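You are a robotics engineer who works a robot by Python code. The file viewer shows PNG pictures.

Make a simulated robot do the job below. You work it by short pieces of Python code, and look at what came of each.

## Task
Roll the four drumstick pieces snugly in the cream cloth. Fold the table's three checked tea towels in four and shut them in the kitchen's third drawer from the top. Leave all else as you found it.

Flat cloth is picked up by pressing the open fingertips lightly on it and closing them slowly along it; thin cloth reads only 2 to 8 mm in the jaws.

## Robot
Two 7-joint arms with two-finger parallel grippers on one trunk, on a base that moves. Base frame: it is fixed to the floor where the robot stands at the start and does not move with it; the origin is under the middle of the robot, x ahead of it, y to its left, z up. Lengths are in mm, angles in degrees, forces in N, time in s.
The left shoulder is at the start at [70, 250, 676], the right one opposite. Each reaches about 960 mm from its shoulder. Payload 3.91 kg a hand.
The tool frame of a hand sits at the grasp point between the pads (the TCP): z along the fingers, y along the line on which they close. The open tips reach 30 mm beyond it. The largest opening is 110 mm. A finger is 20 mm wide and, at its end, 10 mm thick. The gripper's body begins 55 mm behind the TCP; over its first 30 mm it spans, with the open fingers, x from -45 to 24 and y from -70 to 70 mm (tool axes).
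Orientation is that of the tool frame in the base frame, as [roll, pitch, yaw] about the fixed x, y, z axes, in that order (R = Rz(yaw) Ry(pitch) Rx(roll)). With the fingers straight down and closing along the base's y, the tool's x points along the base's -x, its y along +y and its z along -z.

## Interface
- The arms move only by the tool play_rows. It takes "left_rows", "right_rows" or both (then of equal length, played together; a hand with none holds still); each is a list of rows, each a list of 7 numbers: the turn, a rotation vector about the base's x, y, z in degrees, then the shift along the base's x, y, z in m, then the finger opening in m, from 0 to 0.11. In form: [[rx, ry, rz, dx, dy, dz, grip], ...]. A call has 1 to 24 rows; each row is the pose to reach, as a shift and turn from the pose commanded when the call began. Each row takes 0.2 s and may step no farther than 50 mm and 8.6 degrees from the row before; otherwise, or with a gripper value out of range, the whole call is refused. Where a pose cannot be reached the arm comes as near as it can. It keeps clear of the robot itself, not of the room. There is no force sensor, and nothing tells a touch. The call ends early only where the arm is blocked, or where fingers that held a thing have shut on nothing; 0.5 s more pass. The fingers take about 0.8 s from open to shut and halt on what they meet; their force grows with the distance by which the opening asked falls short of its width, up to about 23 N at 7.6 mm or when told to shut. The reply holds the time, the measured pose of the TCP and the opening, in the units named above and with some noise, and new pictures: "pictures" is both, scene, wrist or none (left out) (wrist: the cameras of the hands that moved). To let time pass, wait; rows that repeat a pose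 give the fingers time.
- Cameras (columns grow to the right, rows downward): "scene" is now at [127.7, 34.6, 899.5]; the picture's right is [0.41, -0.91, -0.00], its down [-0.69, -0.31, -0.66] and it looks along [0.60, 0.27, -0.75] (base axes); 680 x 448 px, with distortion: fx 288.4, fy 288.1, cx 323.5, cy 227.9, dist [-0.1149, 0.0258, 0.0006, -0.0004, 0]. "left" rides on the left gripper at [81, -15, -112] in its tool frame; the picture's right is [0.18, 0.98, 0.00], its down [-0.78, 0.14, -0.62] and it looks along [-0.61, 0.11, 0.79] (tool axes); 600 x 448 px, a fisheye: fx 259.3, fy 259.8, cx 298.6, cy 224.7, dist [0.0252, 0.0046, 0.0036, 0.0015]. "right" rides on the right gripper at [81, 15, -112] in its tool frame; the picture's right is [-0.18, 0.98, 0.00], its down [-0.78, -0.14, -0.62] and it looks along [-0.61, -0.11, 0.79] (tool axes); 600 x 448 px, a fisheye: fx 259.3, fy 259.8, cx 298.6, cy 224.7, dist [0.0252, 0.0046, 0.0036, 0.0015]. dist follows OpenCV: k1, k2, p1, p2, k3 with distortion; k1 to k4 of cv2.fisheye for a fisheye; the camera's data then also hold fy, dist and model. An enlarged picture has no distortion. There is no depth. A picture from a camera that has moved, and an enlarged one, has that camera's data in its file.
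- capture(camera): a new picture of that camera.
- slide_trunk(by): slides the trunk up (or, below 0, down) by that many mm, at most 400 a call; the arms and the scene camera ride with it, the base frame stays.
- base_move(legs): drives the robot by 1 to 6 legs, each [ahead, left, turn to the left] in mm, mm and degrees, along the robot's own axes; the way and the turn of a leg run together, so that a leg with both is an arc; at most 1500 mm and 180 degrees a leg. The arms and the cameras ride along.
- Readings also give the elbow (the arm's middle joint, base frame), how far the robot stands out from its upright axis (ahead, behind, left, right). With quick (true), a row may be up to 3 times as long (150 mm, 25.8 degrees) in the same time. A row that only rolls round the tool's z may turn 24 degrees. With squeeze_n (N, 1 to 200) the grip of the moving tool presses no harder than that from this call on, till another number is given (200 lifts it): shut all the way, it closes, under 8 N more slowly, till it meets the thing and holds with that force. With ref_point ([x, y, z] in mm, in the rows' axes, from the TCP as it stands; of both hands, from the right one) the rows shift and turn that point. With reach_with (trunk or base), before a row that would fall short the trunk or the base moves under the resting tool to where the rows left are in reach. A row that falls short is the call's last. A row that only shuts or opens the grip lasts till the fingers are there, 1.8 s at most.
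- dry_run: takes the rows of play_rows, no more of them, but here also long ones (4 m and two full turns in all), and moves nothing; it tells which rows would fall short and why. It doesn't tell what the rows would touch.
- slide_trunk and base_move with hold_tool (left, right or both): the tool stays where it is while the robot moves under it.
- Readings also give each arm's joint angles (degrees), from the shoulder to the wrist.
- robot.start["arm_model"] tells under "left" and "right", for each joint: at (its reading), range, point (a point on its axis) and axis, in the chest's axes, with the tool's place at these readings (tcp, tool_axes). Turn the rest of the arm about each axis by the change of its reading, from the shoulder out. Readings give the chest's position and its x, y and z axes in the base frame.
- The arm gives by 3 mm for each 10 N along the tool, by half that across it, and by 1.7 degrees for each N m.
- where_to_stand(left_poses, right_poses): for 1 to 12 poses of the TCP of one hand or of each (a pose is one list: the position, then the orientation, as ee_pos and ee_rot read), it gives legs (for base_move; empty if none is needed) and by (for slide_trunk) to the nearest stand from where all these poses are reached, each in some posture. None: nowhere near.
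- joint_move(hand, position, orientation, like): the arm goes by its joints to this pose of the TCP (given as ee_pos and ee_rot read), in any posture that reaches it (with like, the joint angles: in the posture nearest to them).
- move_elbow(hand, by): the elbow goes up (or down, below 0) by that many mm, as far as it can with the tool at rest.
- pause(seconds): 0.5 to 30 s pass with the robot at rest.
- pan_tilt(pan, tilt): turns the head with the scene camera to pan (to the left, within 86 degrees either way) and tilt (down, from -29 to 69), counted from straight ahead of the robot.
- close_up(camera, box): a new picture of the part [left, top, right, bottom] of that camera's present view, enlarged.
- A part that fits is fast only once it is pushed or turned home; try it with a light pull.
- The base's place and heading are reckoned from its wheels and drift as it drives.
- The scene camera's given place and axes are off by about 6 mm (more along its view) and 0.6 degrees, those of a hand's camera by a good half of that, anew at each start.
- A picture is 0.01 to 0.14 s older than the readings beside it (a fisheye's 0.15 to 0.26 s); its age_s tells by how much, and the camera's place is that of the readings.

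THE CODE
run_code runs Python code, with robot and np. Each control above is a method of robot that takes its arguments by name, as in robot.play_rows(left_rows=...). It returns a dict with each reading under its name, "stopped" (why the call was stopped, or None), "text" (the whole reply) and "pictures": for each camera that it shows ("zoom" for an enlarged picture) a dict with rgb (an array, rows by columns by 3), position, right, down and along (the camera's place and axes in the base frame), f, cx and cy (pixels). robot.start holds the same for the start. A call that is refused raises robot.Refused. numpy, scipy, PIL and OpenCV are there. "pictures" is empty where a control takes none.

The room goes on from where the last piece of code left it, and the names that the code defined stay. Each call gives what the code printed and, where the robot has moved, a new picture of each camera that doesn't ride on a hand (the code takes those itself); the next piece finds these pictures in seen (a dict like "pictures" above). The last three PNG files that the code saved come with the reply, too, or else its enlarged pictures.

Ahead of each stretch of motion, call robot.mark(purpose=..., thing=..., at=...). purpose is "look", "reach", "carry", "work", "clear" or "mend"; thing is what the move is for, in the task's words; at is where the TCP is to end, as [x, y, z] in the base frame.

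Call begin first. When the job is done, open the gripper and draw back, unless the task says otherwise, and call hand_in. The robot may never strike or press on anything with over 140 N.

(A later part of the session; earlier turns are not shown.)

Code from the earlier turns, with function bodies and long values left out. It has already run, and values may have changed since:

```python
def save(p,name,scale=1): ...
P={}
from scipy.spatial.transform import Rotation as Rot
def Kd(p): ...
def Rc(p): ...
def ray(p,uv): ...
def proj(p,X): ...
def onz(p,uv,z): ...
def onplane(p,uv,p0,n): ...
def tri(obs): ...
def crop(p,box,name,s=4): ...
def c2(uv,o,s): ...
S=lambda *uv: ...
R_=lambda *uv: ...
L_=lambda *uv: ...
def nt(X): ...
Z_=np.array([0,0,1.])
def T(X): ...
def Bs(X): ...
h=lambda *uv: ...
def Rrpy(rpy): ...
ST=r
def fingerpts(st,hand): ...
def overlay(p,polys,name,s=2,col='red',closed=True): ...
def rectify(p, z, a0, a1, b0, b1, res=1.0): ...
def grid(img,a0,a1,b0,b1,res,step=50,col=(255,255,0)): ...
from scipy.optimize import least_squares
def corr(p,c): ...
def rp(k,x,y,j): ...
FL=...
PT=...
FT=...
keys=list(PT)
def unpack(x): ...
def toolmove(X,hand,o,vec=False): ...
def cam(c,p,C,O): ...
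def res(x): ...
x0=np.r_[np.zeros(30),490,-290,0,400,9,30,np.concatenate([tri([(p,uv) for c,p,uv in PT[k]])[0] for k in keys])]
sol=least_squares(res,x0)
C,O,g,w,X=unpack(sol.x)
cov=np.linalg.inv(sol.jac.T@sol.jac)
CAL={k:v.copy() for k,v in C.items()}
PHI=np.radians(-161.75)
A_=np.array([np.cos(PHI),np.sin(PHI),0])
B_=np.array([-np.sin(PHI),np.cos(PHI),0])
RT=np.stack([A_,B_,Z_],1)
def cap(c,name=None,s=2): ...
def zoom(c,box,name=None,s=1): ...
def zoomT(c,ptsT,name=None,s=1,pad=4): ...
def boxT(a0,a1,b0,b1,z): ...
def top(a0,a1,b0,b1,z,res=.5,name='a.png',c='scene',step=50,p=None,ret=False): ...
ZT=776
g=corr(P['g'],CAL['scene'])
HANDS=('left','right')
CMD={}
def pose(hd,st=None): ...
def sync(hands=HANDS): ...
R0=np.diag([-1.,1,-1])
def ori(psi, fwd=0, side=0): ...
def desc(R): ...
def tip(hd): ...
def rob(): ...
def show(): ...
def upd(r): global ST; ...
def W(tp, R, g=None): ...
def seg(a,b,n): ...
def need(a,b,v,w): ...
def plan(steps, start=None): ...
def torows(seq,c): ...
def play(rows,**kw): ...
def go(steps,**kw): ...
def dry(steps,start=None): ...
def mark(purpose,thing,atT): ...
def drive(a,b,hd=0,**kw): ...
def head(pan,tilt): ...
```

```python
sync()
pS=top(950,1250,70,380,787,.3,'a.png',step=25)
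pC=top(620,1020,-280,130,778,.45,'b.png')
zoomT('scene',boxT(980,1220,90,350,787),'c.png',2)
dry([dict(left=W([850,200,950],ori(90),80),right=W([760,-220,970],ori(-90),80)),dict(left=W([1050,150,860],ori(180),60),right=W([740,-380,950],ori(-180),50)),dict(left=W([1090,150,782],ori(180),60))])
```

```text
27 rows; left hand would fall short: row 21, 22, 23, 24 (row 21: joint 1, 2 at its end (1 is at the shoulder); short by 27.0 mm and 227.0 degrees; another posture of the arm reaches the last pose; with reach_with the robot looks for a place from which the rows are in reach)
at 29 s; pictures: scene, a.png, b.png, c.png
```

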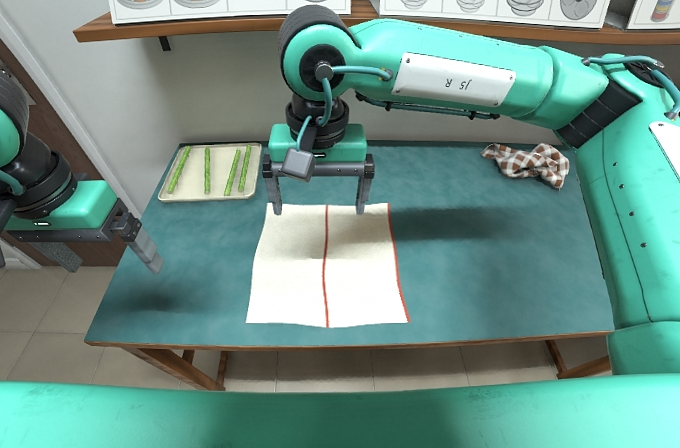

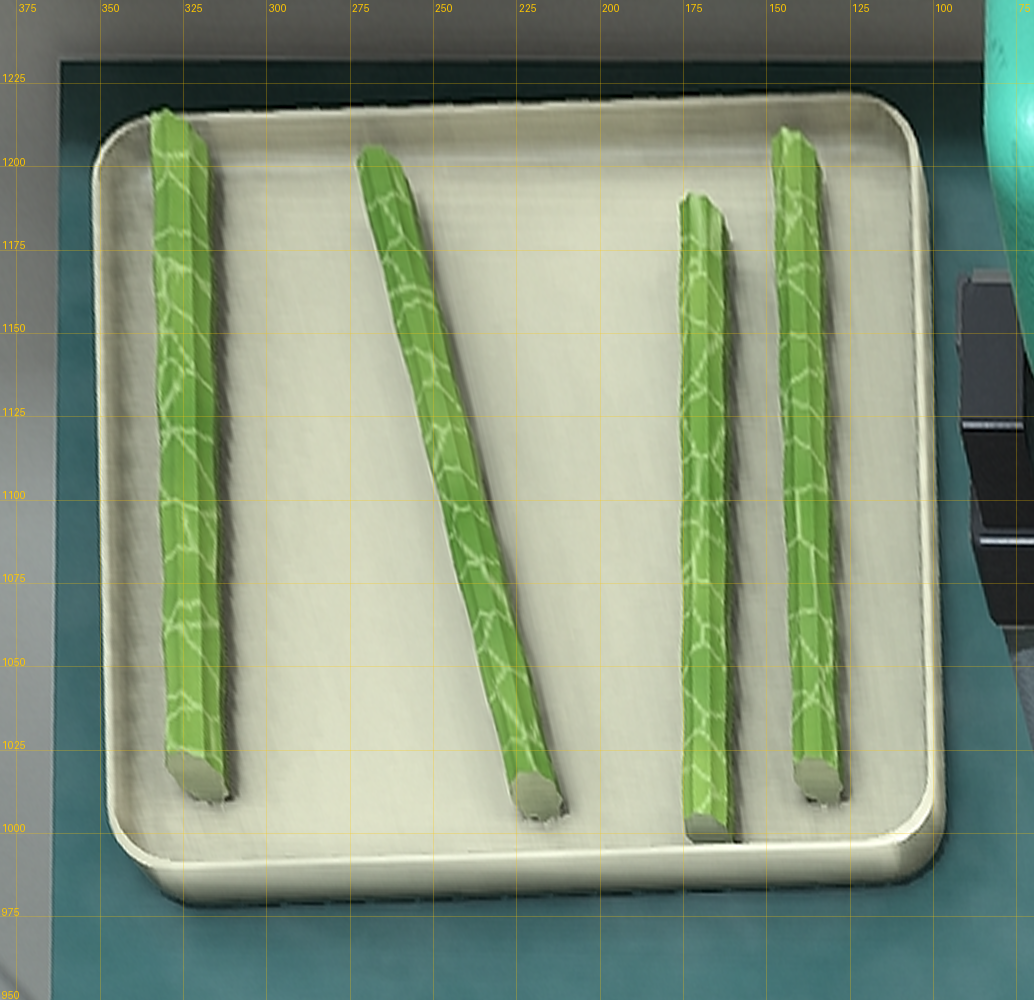

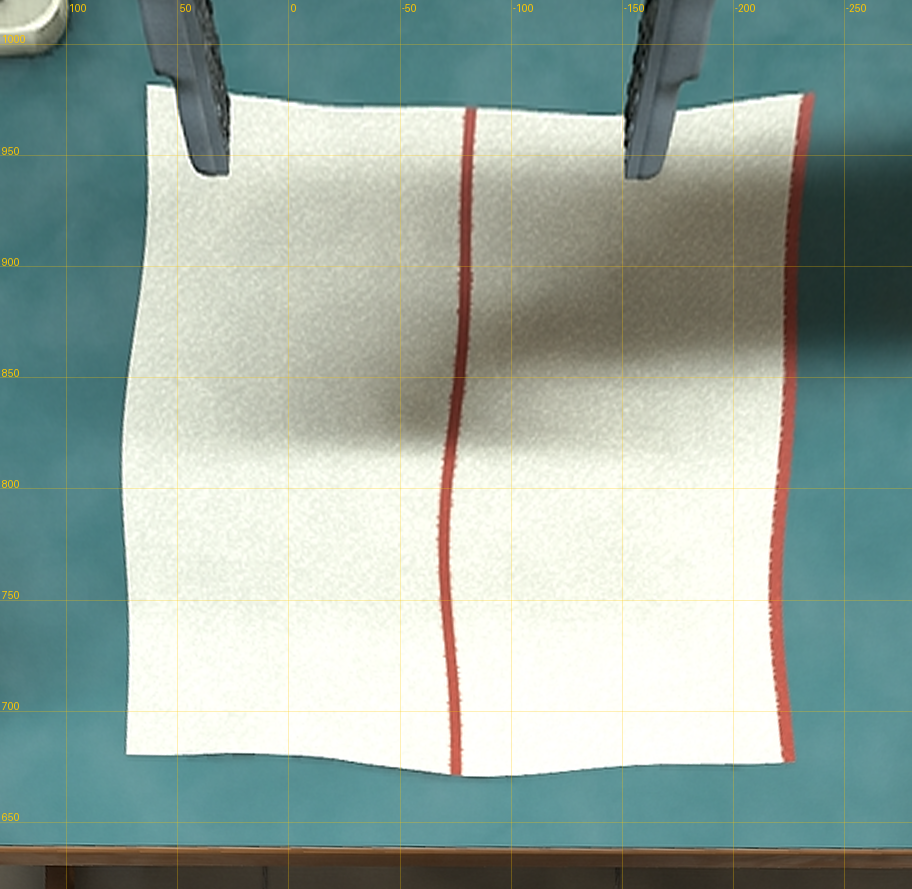

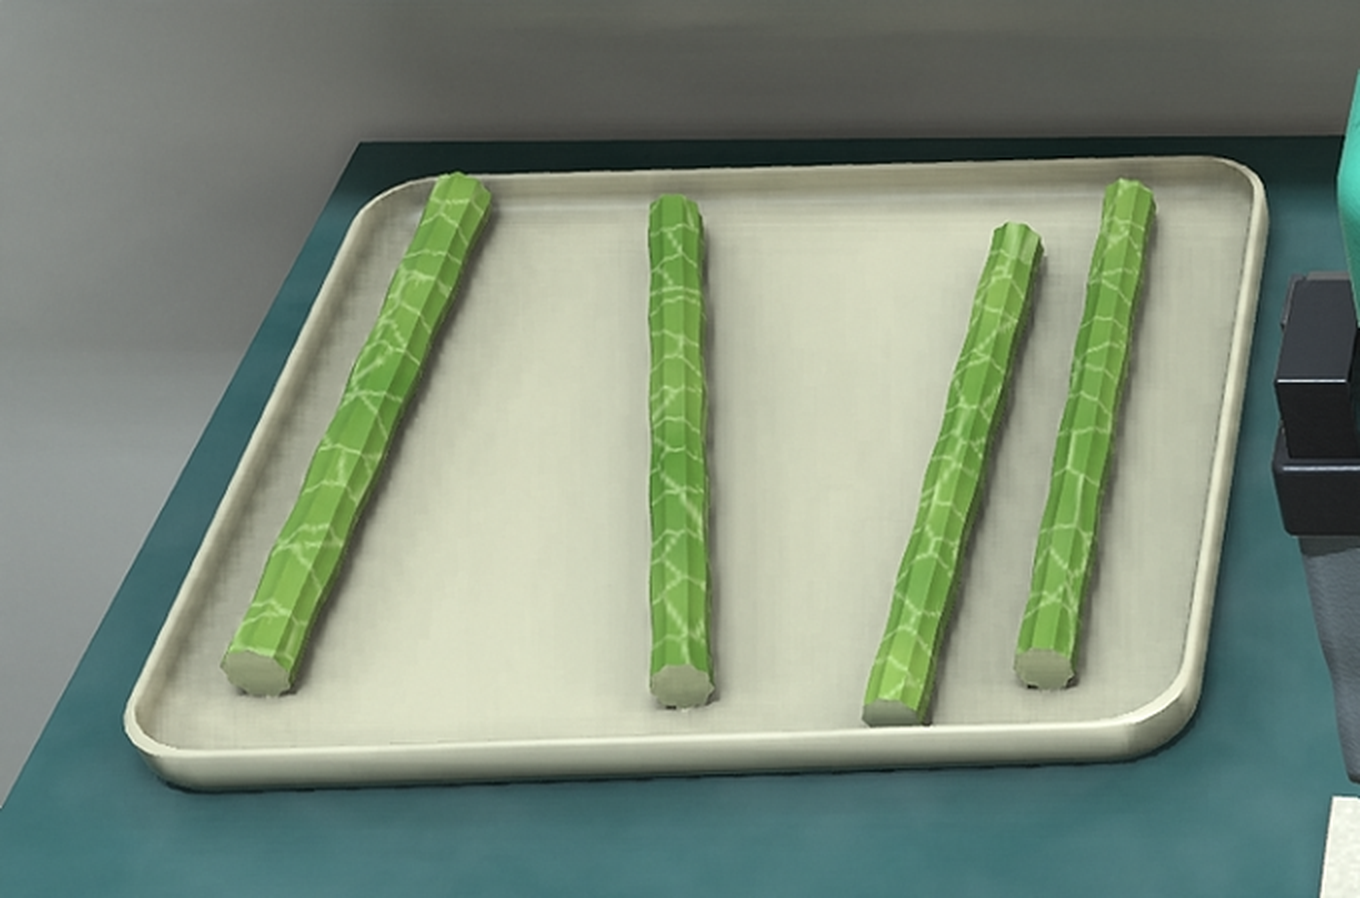

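```python
AM=robot.start['arm_model']
def fk(hd,q,full=False):
    m=AM[hd]; R=np.eye(3); t=np.zeros(3); pts=[]; axs=[]
    for i in range(7):
        p=np.array(m['point'][i]); ax=np.array(m['axis'][i]); ax=ax/np.linalg.norm(ax)
        pts.append(R@p+t); axs.append(R@ax)
        Ri=Rot.from_rotvec(ax*np.radians(q[i]-m['at'][i])).as_matrix()
        t=R@(p-Ri@p)+t; R=R@Ri
    out=(R@np.array(m['tcp'])+t,R@np.array(m['tool_axes']).T)
    return out+(np.array(pts),np.array(axs)) if full else out
def chest():
    return T(ST['chest position']),RT.T@np.array(ST['chest axes']).T
for hd in HANDS:
    c,Rch=chest(); p,R=fk(hd,ST[hd+'_joint angles']); print(hd,Rch@p+c-pose(hd)[0],np.degrees(Rot.from_matrix(Rch@R@pose(hd)[1].T).as_rotvec()))
def ik(hd,Wp,q0,elb=None,ch=None):
    c,Rch=ch or chest(); p=Rch.T@(Wp[0]-c); R=Rch.T@Wp[1]; rg=np.array(AM[hd]['range']); q0=np.clip(np.array(q0,float),rg[:,0]+2,rg[:,1]-2)
    def f(q):
        pp,RR,pts,ax=fk(hd,q,True)
        r=[pp-p,np.degrees(Rot.from_matrix(RR@R.T).as_rotvec())*3,(q-q0)*.003]
        if elb is not None: r.append([(pts[3][2]-elb)*.02])
        return np.concatenate(r)
    s=least_squares(f,q0,bounds=(rg[:,0]+1,rg[:,1]-1)); return s.x,np.linalg.norm(s.fun[:6]),Rch@fk(hd,s.x,True)[2][3]+c
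qL=[70,30,70,90,60,70,0]; qR=[70,30,-70,90,-60,70,0]
print(fk('left',qL,True)[2][[3,5]],fk('left',qL)[0],fk('right',qR,True)[2][[3,5]],fk('right',qR)[0])
for nm,w in dict(pick=W([1100,150,782],ori(180)),pick1=W([1100,320,782],ori(180)),place=W([870,-78,782],ori(270)),pinch=W([960,40,776],ori(270)),r0=W([860,0,780],ori(270,35)),r1=W([830,0,790],ori(270,-50))).items():
    for e in (-50,50,150):
        best=min((ik('left',w,q,e) for q in ([70,30,70,90,60,70,0],[70,30,-70,90,-60,70,0],[100,30,100,90,-60,70,0])),key=lambda s:round(s[1]))
        print(nm,e,best[0].round(),round(best[1],1),best[2].round())
```

```text
left [-2.4 -0.9  1.4] [ 0.  -0.1 -0.1]
right [-2.3 -0.3  2. ] [ 0.  -0.2  0.1]
[[ 387.3  465.7 -106.9]
 [ 283.1  776.6   65.6]] [115.  830.8  -4.5] [[ 405.1 -434.3 -114.1]
 [ 627.9 -143.3  -59.7]] [ 566.9    0.1 -168.4]
pick -50 [ 60. -22.  37.  64. 135. 108. -20.] 0.1 [762.  39. 898.]
pick 50 [ 60. -22.  37.  64. 135. 108. -20.] 0.2 [762.  39. 898.]
pick 150 [ 60. -22.  37.  64. 135. 108. -20.] 0.2 [762.  39. 899.]
pick1 -50 [ 82. -17.  87.  60.  97.  87. -43.] 0.0 [ 816.   82. 1023.]
pick1 50 [ 98. -13. 121.  60.  67.  70. -41.] 0.0 [ 822.  106. 1123.]
pick1 150 [108.  -4. 146.  60.  40.  58. -31.] 0.0 [ 817.  162. 1182.]
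place -50 [  68.   17.  -76.  102. -109.  101.  171.] 0.2 [795. 279. 936.]
place 50 [ 113.    8. -128.  102.  -71.   54.  171.] 0.3 [ 805.  217. 1216.]
place 150 [ 114.    7. -129.  102.  -70.   52.  171.] 0.0 [ 803.  212. 1223.]
pinch -50 [ 82.  31. -90.  95. -98.  86. 155.] 0.0 [ 784.  365. 1023.]
pinch 50 [  99.   27. -114.   95.  -83.   70.  155.] 0.0 [ 794.  346. 1123.]
pinch 150 [ 115.   17. -139.   95.  -63.   51.  148.] 0.0 [ 791.  280. 1223.]
r0 -50 [ 82.  23. -96.  85. -65.  97. 153.] 0.0 [ 805.  317. 1023.]
r0 50 [  99.   18. -121.   85.  -47.   82.  143.] 0.0 [ 815.  286. 1123.]
r0 150 [ 113.    5. -146.   85.  -22.   71.  126.] 0.0 [ 807.  202. 1214.]
r1 -50 [  83.   25. -113.  136.   22. -100.   27.] 0.0 [ 800.  331. 1022.]
r1 50 [  99.   17. -128.  136.   29.  -92.   43.] 0.0 [ 818.  276. 1122.]
r1 150 [ 114.    2. -141.  136.   35.  -80.   62.] 0.0 [ 804.  179. 1222.]
at 29 s; pictures: none, as the robot has not moved
```

```python
def jpath(hd,q1,n=8):
    q0=np.array(ST[hd+'_joint angles']); c,Rch=chest()
    for s in np.linspace(0,1,n+1):
        p,R,pts,_=fk(hd,q0+(q1-q0)*s,True); print('  ',round(s,2),'tcp',(Rch@p+c).round(),'wrist',(Rch@pts[5]+c).round(),'elb',(Rch@pts[3]+c).round())
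wl=W([900,190,930],ori(0)); wr=W([800,-330,930],ori(90))
ql,e,el=ik('left',wl,[95,25,-110,95,100,-80,50],80); print(ql,e,el); jpath('left',ql)
qr,e,el=ik('right',wr,[95,25,-110,95,100,-80,0],80); print(qr,e,el); jpath('right',qr)
for nm,w in dict(pick=W([1100,150,782],ori(0)),pick1=W([1110,320,782],ori(0)),place=W([870,-78,782],ori(270)),pinch=W([960,40,776],ori(270)),r0=W([860,0,780],ori(270,35)),r1=W([830,0,790],ori(270,-50))).items():
    s=ik('left',w,ql,50); print(nm,s[0].round(),round(s[1],1),s[2].round())
```

```text
[ 108.8   53.1 -102.2  110.2  101.5  -88.9   56.4] 8.077045985249732e-05 [ 678.8  487.  1152.9]
   0.0 tcp [ 678.  205. 1008.] wrist [ 679.  206. 1198.] elb [ 478.  491. 1325.]
   0.12 tcp [ 713.  165. 1056.] wrist [ 688.  277. 1208.] elb [ 426.  531. 1270.]
   0.25 tcp [ 776.  174. 1133.] wrist [ 697.  334. 1197.] elb [ 403.  560. 1202.]
   0.38 tcp [ 849.  232. 1181.] wrist [ 718.  369. 1171.] elb [ 413.  577. 1135.]
   0.5 tcp [ 920.  286. 1164.] wrist [ 753.  373. 1143.] elb [ 452.  581. 1082.]
   0.62 tcp [ 975.  289. 1096.] wrist [ 797.  349. 1125.] elb [ 511.  574. 1054.]
   0.75 tcp [ 990.  246. 1018.] wrist [ 840.  301. 1121.] elb [ 577.  554. 1057.]
   0.88 tcp [958. 201. 966.] wrist [ 876.  244. 1131.] elb [ 637.  525. 1092.]
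   1.0 tcp [900. 190. 960.] wrist [ 900.  190. 1150.] elb [ 679.  487. 1153.]
[ 112.6   59.9 -103.   126.8  102.9  -88.7  -25.1] 0.00015638852761401935 [ 625.4 -656.8 1154.2]
   0.0 tcp [ 778.  -62. 1003.] wrist [ 778.  -63. 1193.] elb [ 807. -428. 1134.]
   0.12 tcp [ 718.  -31. 1024.] wrist [ 791.  -95. 1187.] elb [ 794. -463. 1143.]
   0.25 tcp [ 699.   -1. 1084.] wrist [ 801. -127. 1182.] elb [ 778. -496. 1150.]
   0.38 tcp [ 740.   14. 1149.] wrist [ 808. -161. 1178.] elb [ 758. -528. 1156.]
   0.5 tcp [ 826.   -6. 1176.] wrist [ 812. -196. 1173.] elb [ 736. -558. 1160.]
   0.62 tcp [ 909.  -67. 1147.] wrist [ 813. -230. 1168.] elb [ 711. -586. 1162.]
   0.75 tcp [ 941. -157. 1074.] wrist [ 812. -264. 1163.] elb [ 684. -612. 1162.]
   0.88 tcp [ 899. -251.  997.] wrist [ 807. -298. 1157.] elb [ 656. -636. 1159.]
   1.0 tcp [ 800. -330.  960.] wrist [ 800. -330. 1150.] elb [ 625. -657. 1154.]
pick [  99.   25. -121.   64.  110.  -70.   34.] 0.0 [ 800.  331. 1122.]
pick1 [ 100.   35. -127.   57.  115.  -70.   15.] 0.0 [ 768.  395. 1122.]
place [  98.   16. -110.  102.   94.  -71.   -5.] 0.0 [ 820.  269. 1123.]
pinch [  99.   27. -114.   95.   97.  -70.  -25.] 0.0 [ 794.  346. 1123.]
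r0 [  99.   18. -120.   85.  133.  -83.  -37.] 0.0 [ 816.  286. 1122.]
r1 [  99.   16. -128.  136.   29.  -92.   43.] 0.0 [ 818.  276. 1123.]
at 29 s; pictures: none, as the robot has not moved
```

```python
def jmove(hd,w,like):
    r=upd(robot.joint_move(hand=hd,position=Bs(w[0]).tolist(),orientation=Rot.from_matrix(RT@w[1]).as_euler('xyz',degrees=True).tolist(),like=[float(x) for x in like])); sync([hd]); return r
mark('reach','the cream cloth',wr[0]); jmove('right',wr,qr)
wl=W([880,190,930],ori(0)); ql=ik('left',wl,ql,60)[0]
mark('reach','the drumstick pieces',wl[0]); jmove('left',wl,ql); show()
```

```text
left tip [880.7 189.9 928.9] ori [ 0.1  0.2 -0.2] open 110.0 err [0. 0. 0.] q [102  56 -93 114  99 -94  60] elb [ 672.  496. 1124.]
right tip [ 800.4 -329.9  930.4] ori [90.2 -0.   0.1] open 110.0 err [0.2 0.  0.1] q [110  60 -99 127 102 -91 -24] elb [ 626. -658. 1144.]
t 39.1 rob [355.7 -72.   -0.4] chest z 1074.6 stopped None
at 39 s; pictures: scene
```

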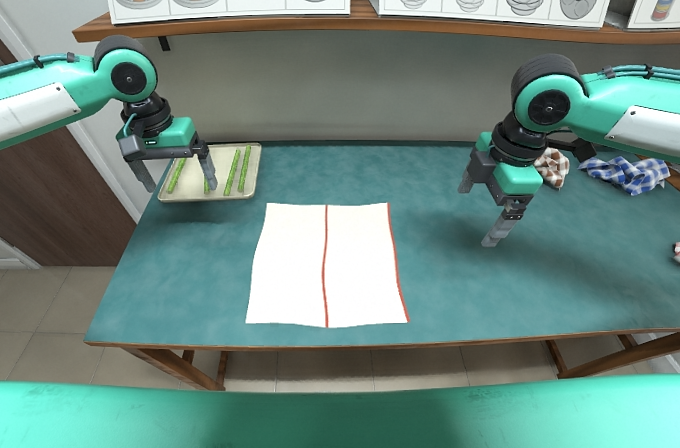

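```python
mark('reach','the drumstick pieces',[1100,153,812])
go([dict(left=W([1040,160,865],ori(1),70)),dict(left=W([1100,153,822],ori(1),60),v=28)]); show()
def fpoly(hd):
    p,R=pose(hd); o=ST[hd+'_opening']/2
    return [Bs(np.array([[x,s*y,29.6] for x,y in ((9.4,o),(9.4,o+10),(-9.4,o+10),(-9.4,o))])@R.T+p) for s in (1,-1)]
pL=zoom('left',[190,130,410,300]); overlay(pL,fpoly('left'),'a.png',2)
pS2=zoomT('scene',boxT(980,1220,90,250,787)+[[1100,153,860]]); overlay(pS2,fpoly('left'),'b.png',2)
```

```text
left tip [1099.8  153.3  823.5] ori [ 0.8 -0.4  0.1] open 60.1 err [-0.4  0.3  1.5] q [ 92  30 -97  67  93 -84  38] elb [ 789.  361. 1077.]
right tip [ 800.2 -330.3  930.3] ori [90.2 -0.   0.1] open 110.0 err [ 0.1 -0.3  0. ] q [110  60 -99 127 103 -91 -24] elb [ 625. -659. 1141.]
t 41.8 rob [355.8 -72.1  -0.4] chest z 1069.1 stopped None
at 42 s; pictures: scene, a.png, b.png
```

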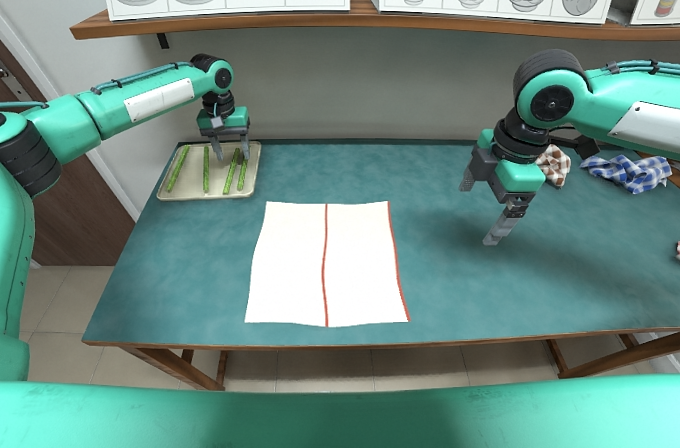

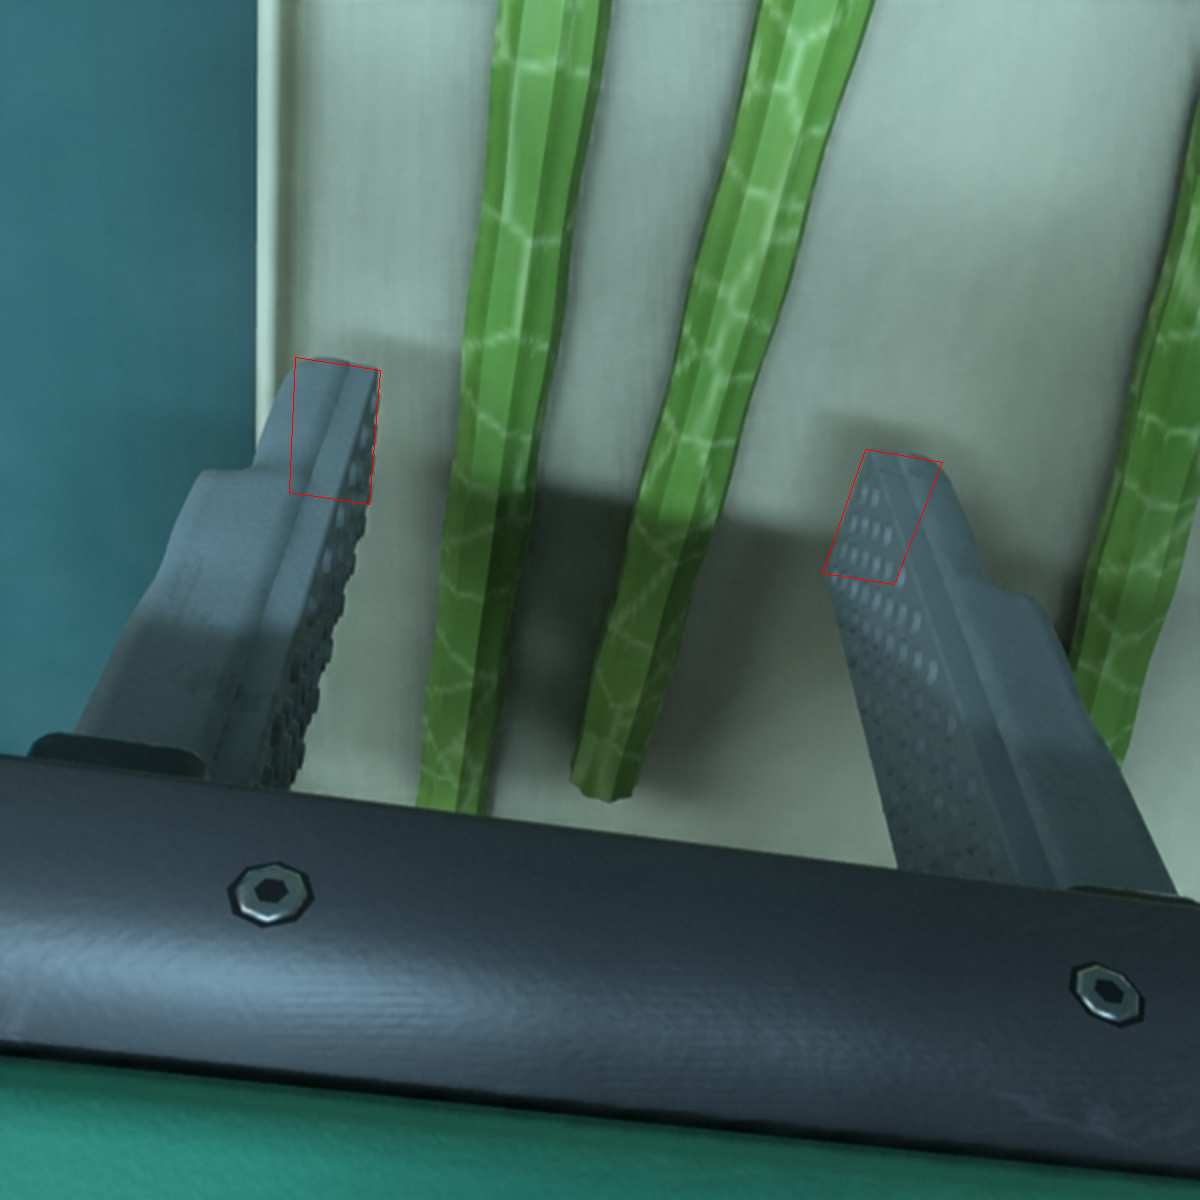

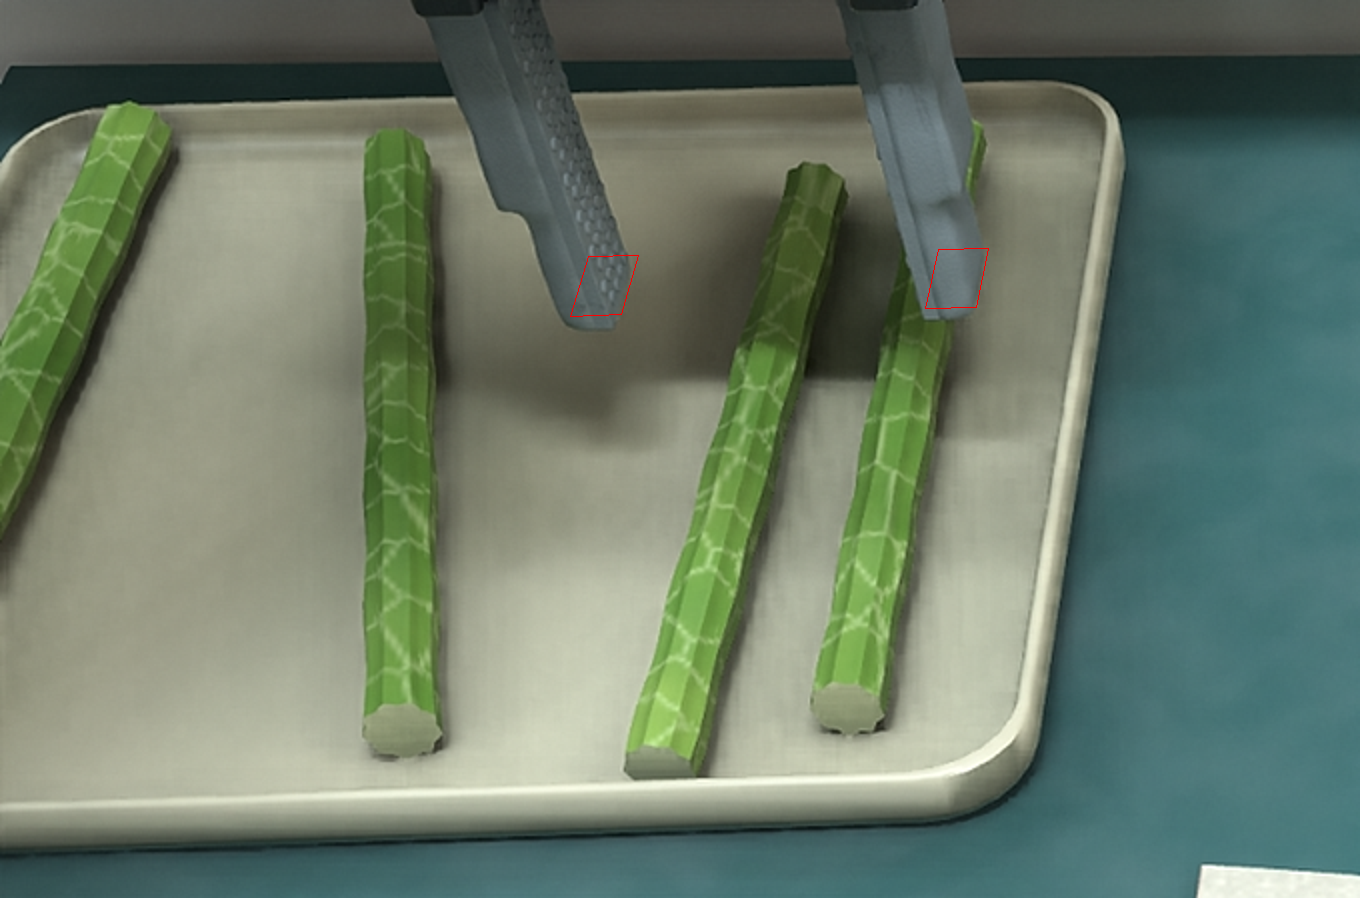

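```python
for o in ([(pL,h(528,241)),(pS2,h(875,463))],[(pL,h(605,801)),(pS2,h(805,162))],[(pL,h(784,87)),(pS2,h(706,571))]):
    X,e=tri(o); print(T(X),e)
for z in (784,787): print(T(onz(pL,[h(467,300),h(566,300),h(688,300),h(785,300)],z)))
```

```text
[1084.2  138.9  790.8] [0.5, 0.5]
[1187.9  170.9  790.4] [0.8, 0.8]
[1059.7  169.8  783.7] [1.1, 1.1]
[[1097.4  131.2  784. ]
 [1094.6  145.5  784. ]
 [1091.2  163.1  784. ]
 [1088.4  177.2  784. ]]
[[1096.1  131.3  787. ]
 [1093.4  145.3  787. ]
 [1090.   162.7  787. ]
 [1087.3  176.5  787. ]]
at 42 s; pictures: none, as the robot has not moved
```

```python
def grip(g,n=1,**kw):
    rows={hd:[(CMD[hd][0],CMD[hd][1],v)]*n for hd,v in g.items()}
    return play(rows,**kw)
mark('reach','the drumstick pieces',[1100,154,808])
go([dict(left=W([1100,154,790],ori(1),56),v=20),dict(left=W([1100,154,778],ori(1),56),v=7)]); show()
grip(dict(left=15),squeeze_n=9); show()
pL=zoom('left',[150,60,450,300],'a.png',1)
```

```text
left tip [1099.5  154.3  780.2] ori [ 0.8 -0.3 -0. ] open 57.2 err [-0.7  0.3  2.2] q [ 88  30 -97  66  91 -82  38] elb [ 789.  359. 1054.]
right tip [ 800.2 -330.3  930.4] ori [90.2 -0.1  0.1] open 110.0 err [-0.  -0.4  0.1] q [110  60 -99 127 103 -91 -24] elb [ 625. -659. 1141.]
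t 42.9 rob [355.8 -72.1  -0.4] chest z 1069.2 stopped None
left tip [1099.8  154.8  780.2] ori [ 0.8 -0.2 -0.2] open 28.1 err [-0.3  0.7  2.2] q [ 88  30 -97  66  91 -82  38] elb [ 790.  358. 1054.]
right tip [ 800.2 -330.2  930.3] ori [90.2 -0.1  0.1] open 110.0 err [ 0.  -0.3  0. ] q [110  60 -99 127 103 -91 -24] elb [ 625. -658. 1141.]
t 48.1 rob [355.8 -72.1  -0.4] chest z 1069.1 stopped None
at 48 s; pictures: scene, a.png
```

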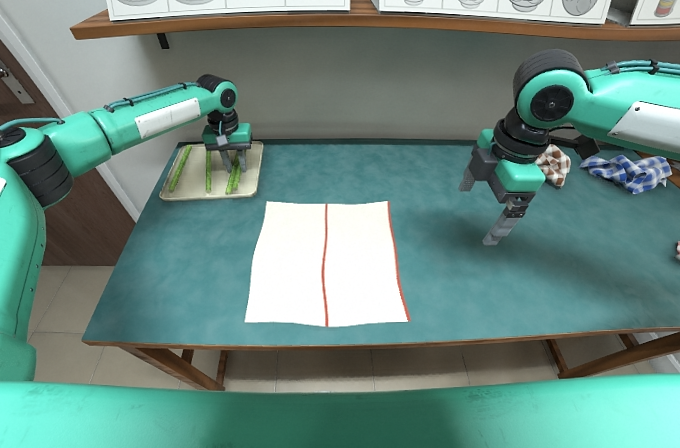

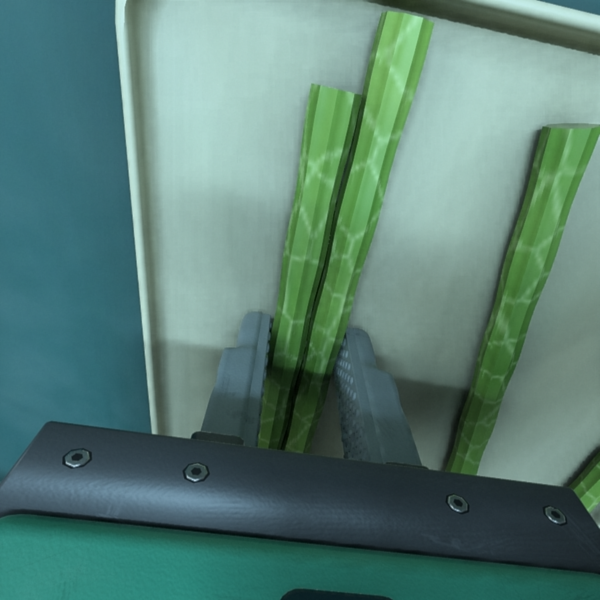

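```python
pS=top(950,1250,70,380,784,.3,'a.png',step=25)
```

```text
at 50 s; pictures: a.png
```

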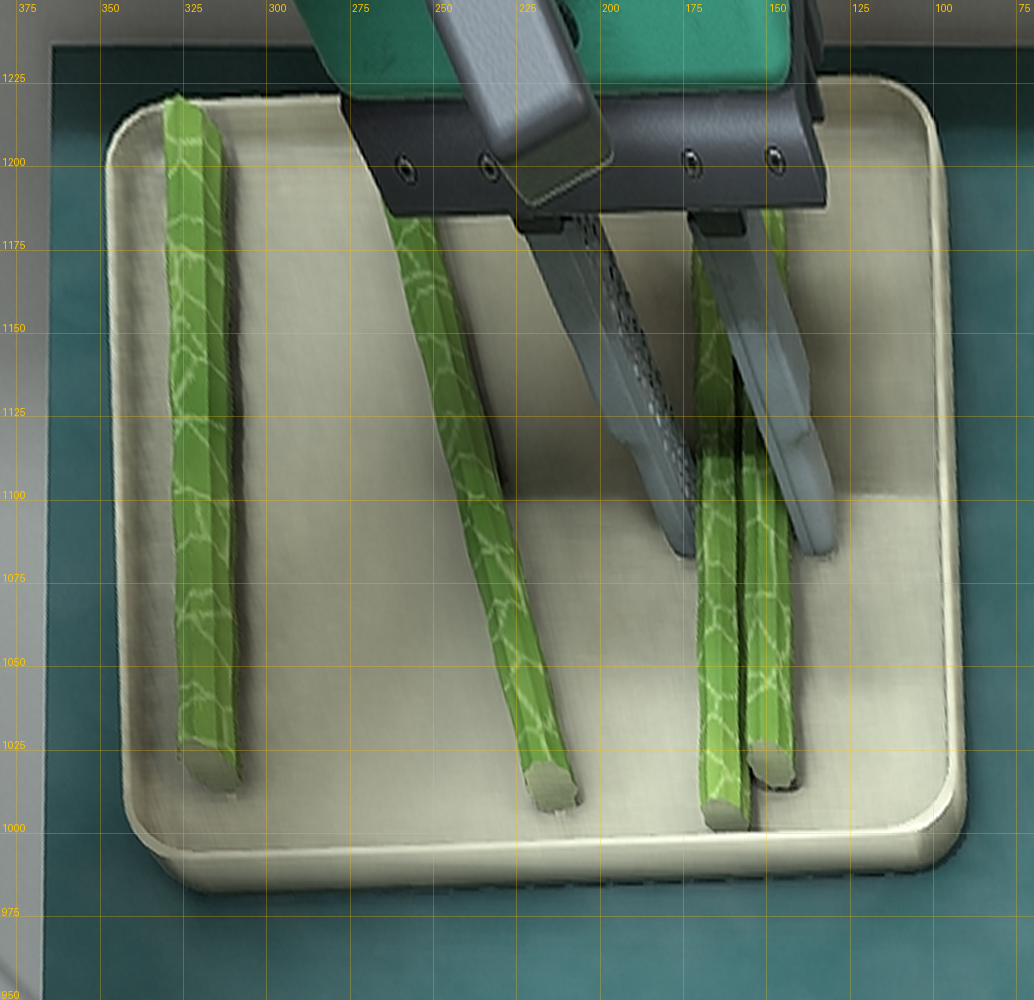

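```python
mark('carry','the drumstick pieces',[847,-73,812])
go([dict(left=W([1096,153,812],ori(0)),v=18),dict(left=W([1000,80,845],ori(-35))),dict(left=W([870,-55,825],ori(-85))),dict(left=W([847,-73,793],ori(-90)),v=22)]); show()
pL=zoom('left',[150,60,450,300],'a.png',1)
pS=zoomT('scene',boxT(780,1000,-250,100,780),'b.png',2)
```

```text
left tip [846.  -73.5 793.6] ori [269.8   0.2   0.2] open 27.9 err [-0.9 -0.4  0.6] q [ 90  20 -98 108  88 -82  -1] elb [ 815.  295. 1066.]
right tip [ 800.2 -331.1  929.8] ori [90.2 -0.   0.1] open 110.0 err [ 0.  -1.2 -0.5] q [110  60 -99 127 103 -91 -25] elb [ 625. -658. 1140.]
t 54.2 rob [355.8 -72.1  -0.4] chest z 1067.8 stopped None
at 55 s; pictures: scene, a.png, b.png
```

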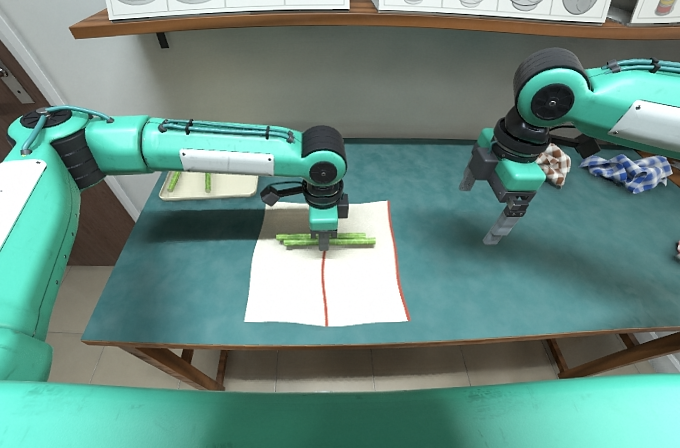

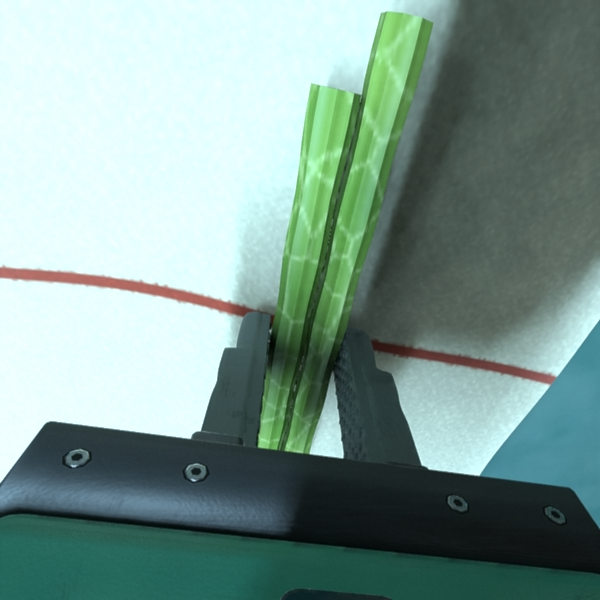

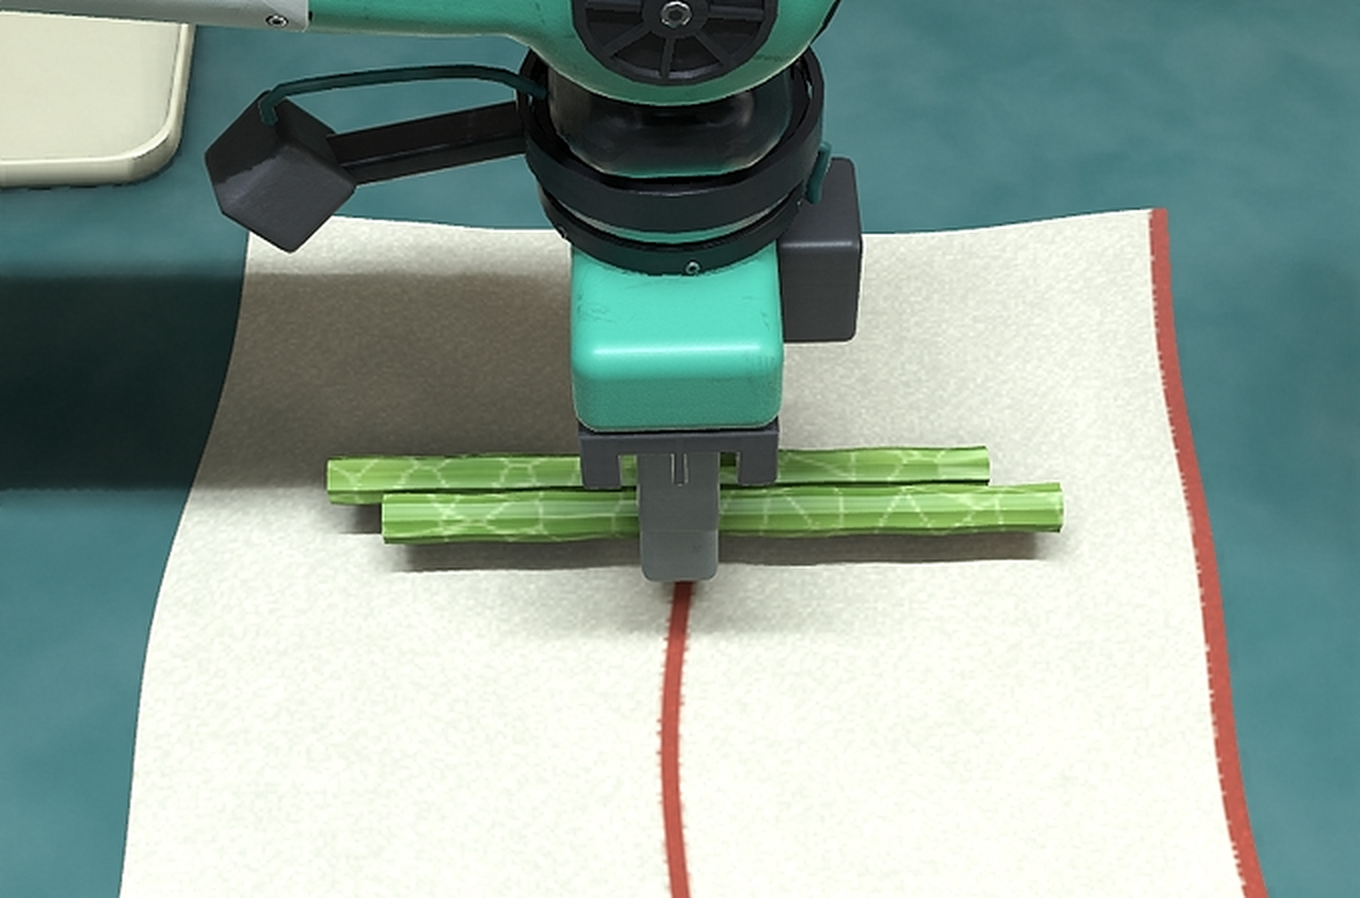

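```python
for z in (774,778,782):
    print(z,T(onz(pL,[(0,272),(120,283),(220,304),(450,358),(550,378)],z))[:,:2].tolist()); print('   ',T(onz(pS,[h(671,760),h(678,880),h(681,600)],z))[:,:2].round(1).tolist())
print(T(onz(pS,[h(680,581)],793.6)), tip('left'))
```

```text
774 [[721.2799001995833, -74.11056094468462], [769.4125107193696, -70.2845324078427], [811.1016560872711, -72.40900987538718], [920.0824418245548, -80.87138155039734], [973.1751746216509, -83.15590285015588]]
    [[777.3, -70.1], [741.9, -71.3], [829.0, -73.8]]
778 [[724.0116549435951, -72.08668910044479], [770.9440209160747, -68.3560671879183], [811.5935972917825, -70.42756825404265], [917.8568160317678, -78.67892051102143], [969.6256176654972, -80.90647452386932]]
    [[775.0, -70.1], [739.9, -71.3], [826.3, -73.8]]
782 [[726.743409687607, -70.06281725620492], [772.4755311127799, -66.42760196799392], [812.0855384962938, -68.4461266326981], [915.6311902389809, -76.48645947164559], [966.0760607093438, -78.65704619758272]]
    [[772.8, -70.0], [738.0, -71.2], [823.7, -73.7]]
[[822.2 -73.4 793.6]] [846.  -73.5 793.6]
at 55 s; pictures: none, as the robot has not moved
```

```python
go([dict(left=W([847,-73,778.5],ori(-90)),v=7)]); show()
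mark('clear','the drumstick pieces',[847,-73,850])
grip(dict(left=35))
mark('reach','the drumstick pieces',[1108,317,845])
go([dict(left=W([848,-71,812],ori(-90),35),v=18),dict(left=W([930,60,850],ori(-60),30)),dict(left=W([1070,280,850],ori(-8),23)),dict(left=W([1108,317,815],ori(1.3),23),v=25)]); show()
pL=zoom('left',[200,110,400,290]); overlay(pL,fpoly('left'),'a.png',1)
top(1020,1200,200,370,787,.3,'c.png',step=10,p=pL)
pS=zoomT('scene',boxT(780,1000,-250,100,780),'b.png',1)
```

```text
left tip [846.4 -73.6 779.8] ori [269.8   0.2   0.2] open 27.9 err [-0.5 -0.5  1.3] q [ 89  20 -99 107  86 -81  -1] elb [ 815.  294. 1058.]
right tip [ 800.3 -331.1  929.8] ori [90.2 -0.   0.1] open 110.0 err [ 0.1 -1.2 -0.5] q [110  60 -99 127 103 -91 -25] elb [ 625. -658. 1140.]
t 57.8 rob [355.8 -72.1  -0.4] chest z 1068.0 stopped None
left tip [1107.6  317.3  816.1] ori [ 0.9 -0.   0.4] open 22.0 err [-0.5  0.5  1.1] q [ 91  41 -97  60  94 -84  20] elb [ 749.  424. 1071.]
right tip [ 799.9 -329.7  930.2] ori [90.2 -0.1  0.1] open 110.0 err [-0.3  0.2 -0.1] q [110  60 -99 127 103 -91 -24] elb [ 625. -658. 1141.]
t 62.2 rob [355.7 -72.   -0.4] chest z 1069.3 stopped None
at 62 s; pictures: scene, a.png, c.png, b.png
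```

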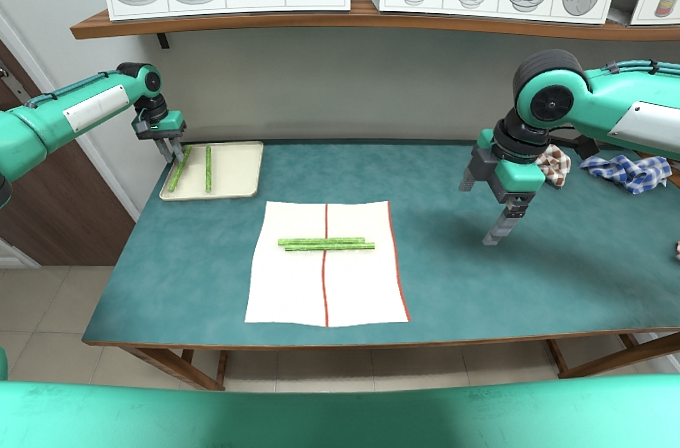

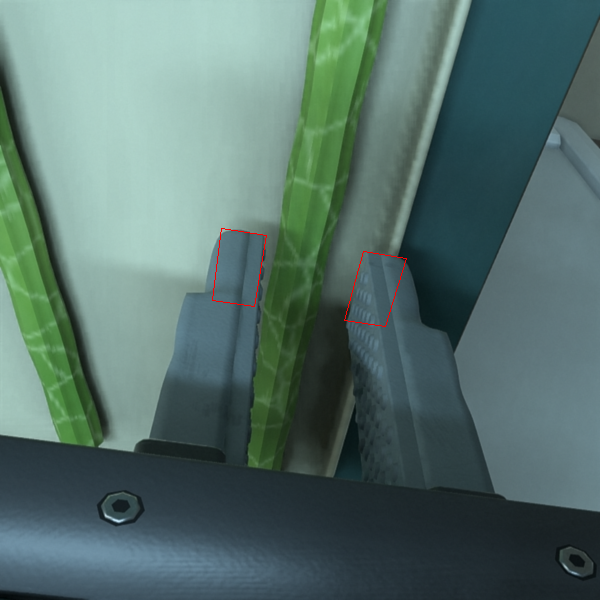

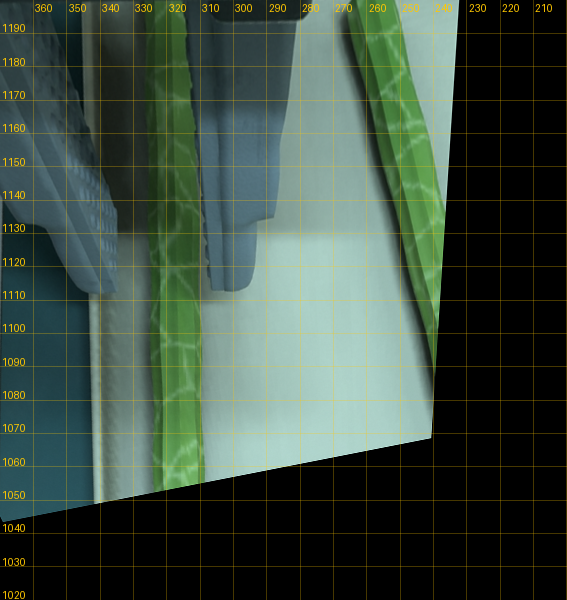

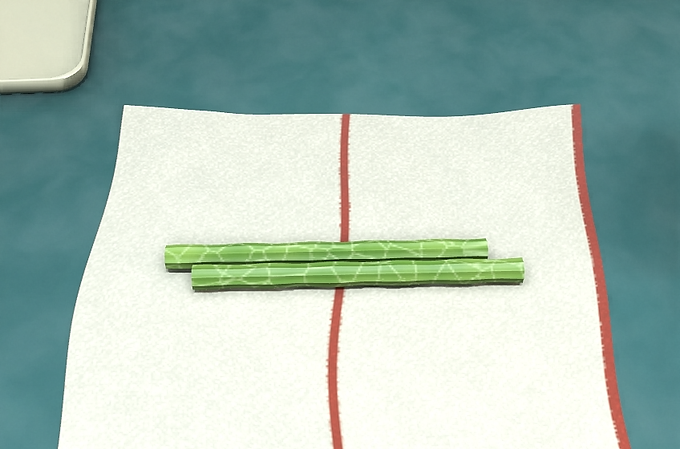

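```python
print(T(onz(pS,[(166,258),(487,251),(192,278),(523,270)],785)))
go([dict(left=W([1108,317.3,792],ori(1.3),23),v=15),dict(left=W([1108,317.3,781.5],ori(1.3),23),v=7)]); show()
grip(dict(left=5),squeeze_n=9); print(ST['left_opening'])
mark('carry','the drumstick pieces',[881,-72,816])
go([dict(left=W([1104,315,815],ori(0)),v=18),dict(left=W([1000,170,850],ori(-35,8))),dict(left=W([890,-45,835],ori(-85,24))),dict(left=W([868,-72,803],ori(-90,27)),v=22)]); show()
pL=zoom('left',[200,60,420,290],'a.png',1.5)
pS=zoomT('scene',boxT(780,1000,-250,100,780),'b.png',1.5)
```

```text
[[ 851.9   24.8  785. ]
 [ 853.8 -160.7  785. ]
 [ 837.6    9.   785. ]
 [ 840.1 -179.9  785. ]]
left tip [1107.7  317.6  782. ] ori [ 1.4 -0.   0.4] open 22.0 err [-0.3  0.5  0.5] q [ 88  40 -96  59  93 -82  21] elb [ 751.  421. 1055.]
right tip [ 800.2 -329.8  930.1] ori [90.2 -0.   0.1] open 110.0 err [ 0.   0.1 -0.2] q [110  60 -99 127 103 -91 -24] elb [ 625. -658. 1141.]
t 63.5 rob [355.8 -72.1  -0.4] chest z 1069.3 stopped None
14.8
left tip [867.3 -72.8 803.8] ori [269.8  27.2   0.2] open 14.8 err [-0.7 -0.6  0.8] q [ 84  16 -92  85 110 -95 -20] elb [ 820.  269. 1028.]
right tip [ 800.3 -330.6  929.9] ori [90.2 -0.   0.1] open 110.0 err [ 0.2 -0.7 -0.4] q [110  60 -99 127 103 -91 -24] elb [ 625. -658. 1141.]
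t 68.4 rob [355.8 -72.1  -0.4] chest z 1068.8 stopped None
at 68 s; pictures: scene, a.png, b.png
```

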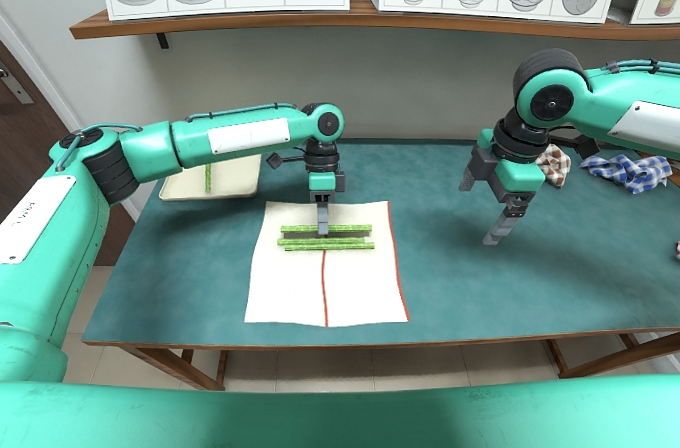

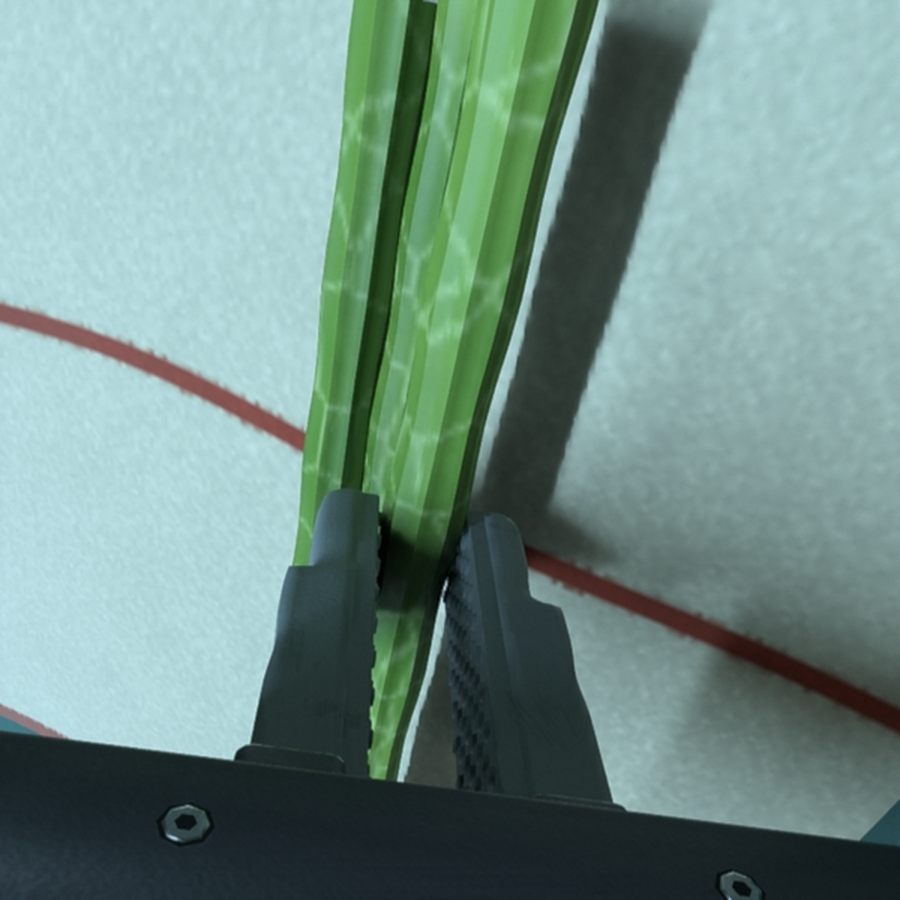

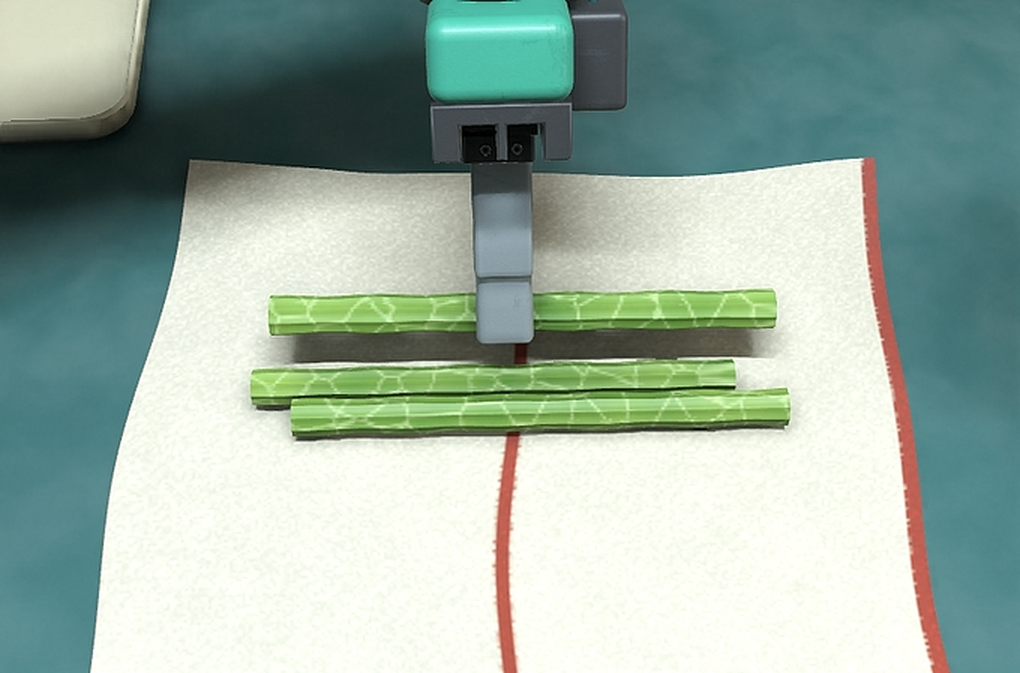

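```python
go([dict(left=W([867,-72,788],ori(-89.7,27)),v=6)]); show()
mark('clear','the drumstick pieces',[895,-72,845])
grip(dict(left=21))
mark('reach','the drumstick pieces',[1105,236,845])
go([dict(left=W([878,-71,812],ori(-90,27),21),v=14),dict(left=W([940,40,850],ori(-55,12),30)),dict(left=W([1070,210,850],ori(3),34)),dict(left=W([1105,236,812],ori(13.5),34),v=25)]); show()
pL=zoom('left',[200,60,400,290]); top(1020,1200,180,300,787,.3,'c.png',step=10,p=pL)
pS=zoomT('scene',boxT(780,1000,-250,100,780),'b.png',1.5)
```

```text
left tip [866.4 -72.3 788.7] ori [270.2  27.2   0.3] open 14.8 err [-0.5 -0.1  0.7] q [ 83  16 -92  85 109 -94 -20] elb [ 818.  269. 1019.]
right tip [ 800.4 -330.7  929.9] ori [90.2 -0.   0.1] open 110.0 err [ 0.3 -0.8 -0.4] q [110  60 -99 127 103 -91 -24] elb [ 625. -658. 1141.]
t 69.5 rob [355.8 -72.1  -0.4] chest z 1068.7 stopped None
left tip [1104.9  236.3  812.7] ori [13.6  0.  -0.1] open 32.8 err [-0.1  0.3  0.7] q [ 92  36 -98  64  94 -84  42] elb [ 769.  396. 1074.]
right tip [ 800.3 -330.   930.1] ori [90.2 -0.1  0.1] open 110.0 err [ 0.1 -0.1 -0.2] q [110  60 -99 127 103 -91 -24] elb [ 625. -658. 1140.]
t 74.3 rob [355.8 -72.1  -0.4] chest z 1067.6 stopped None
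at 74 s; pictures: scene, c.png, b.png
```

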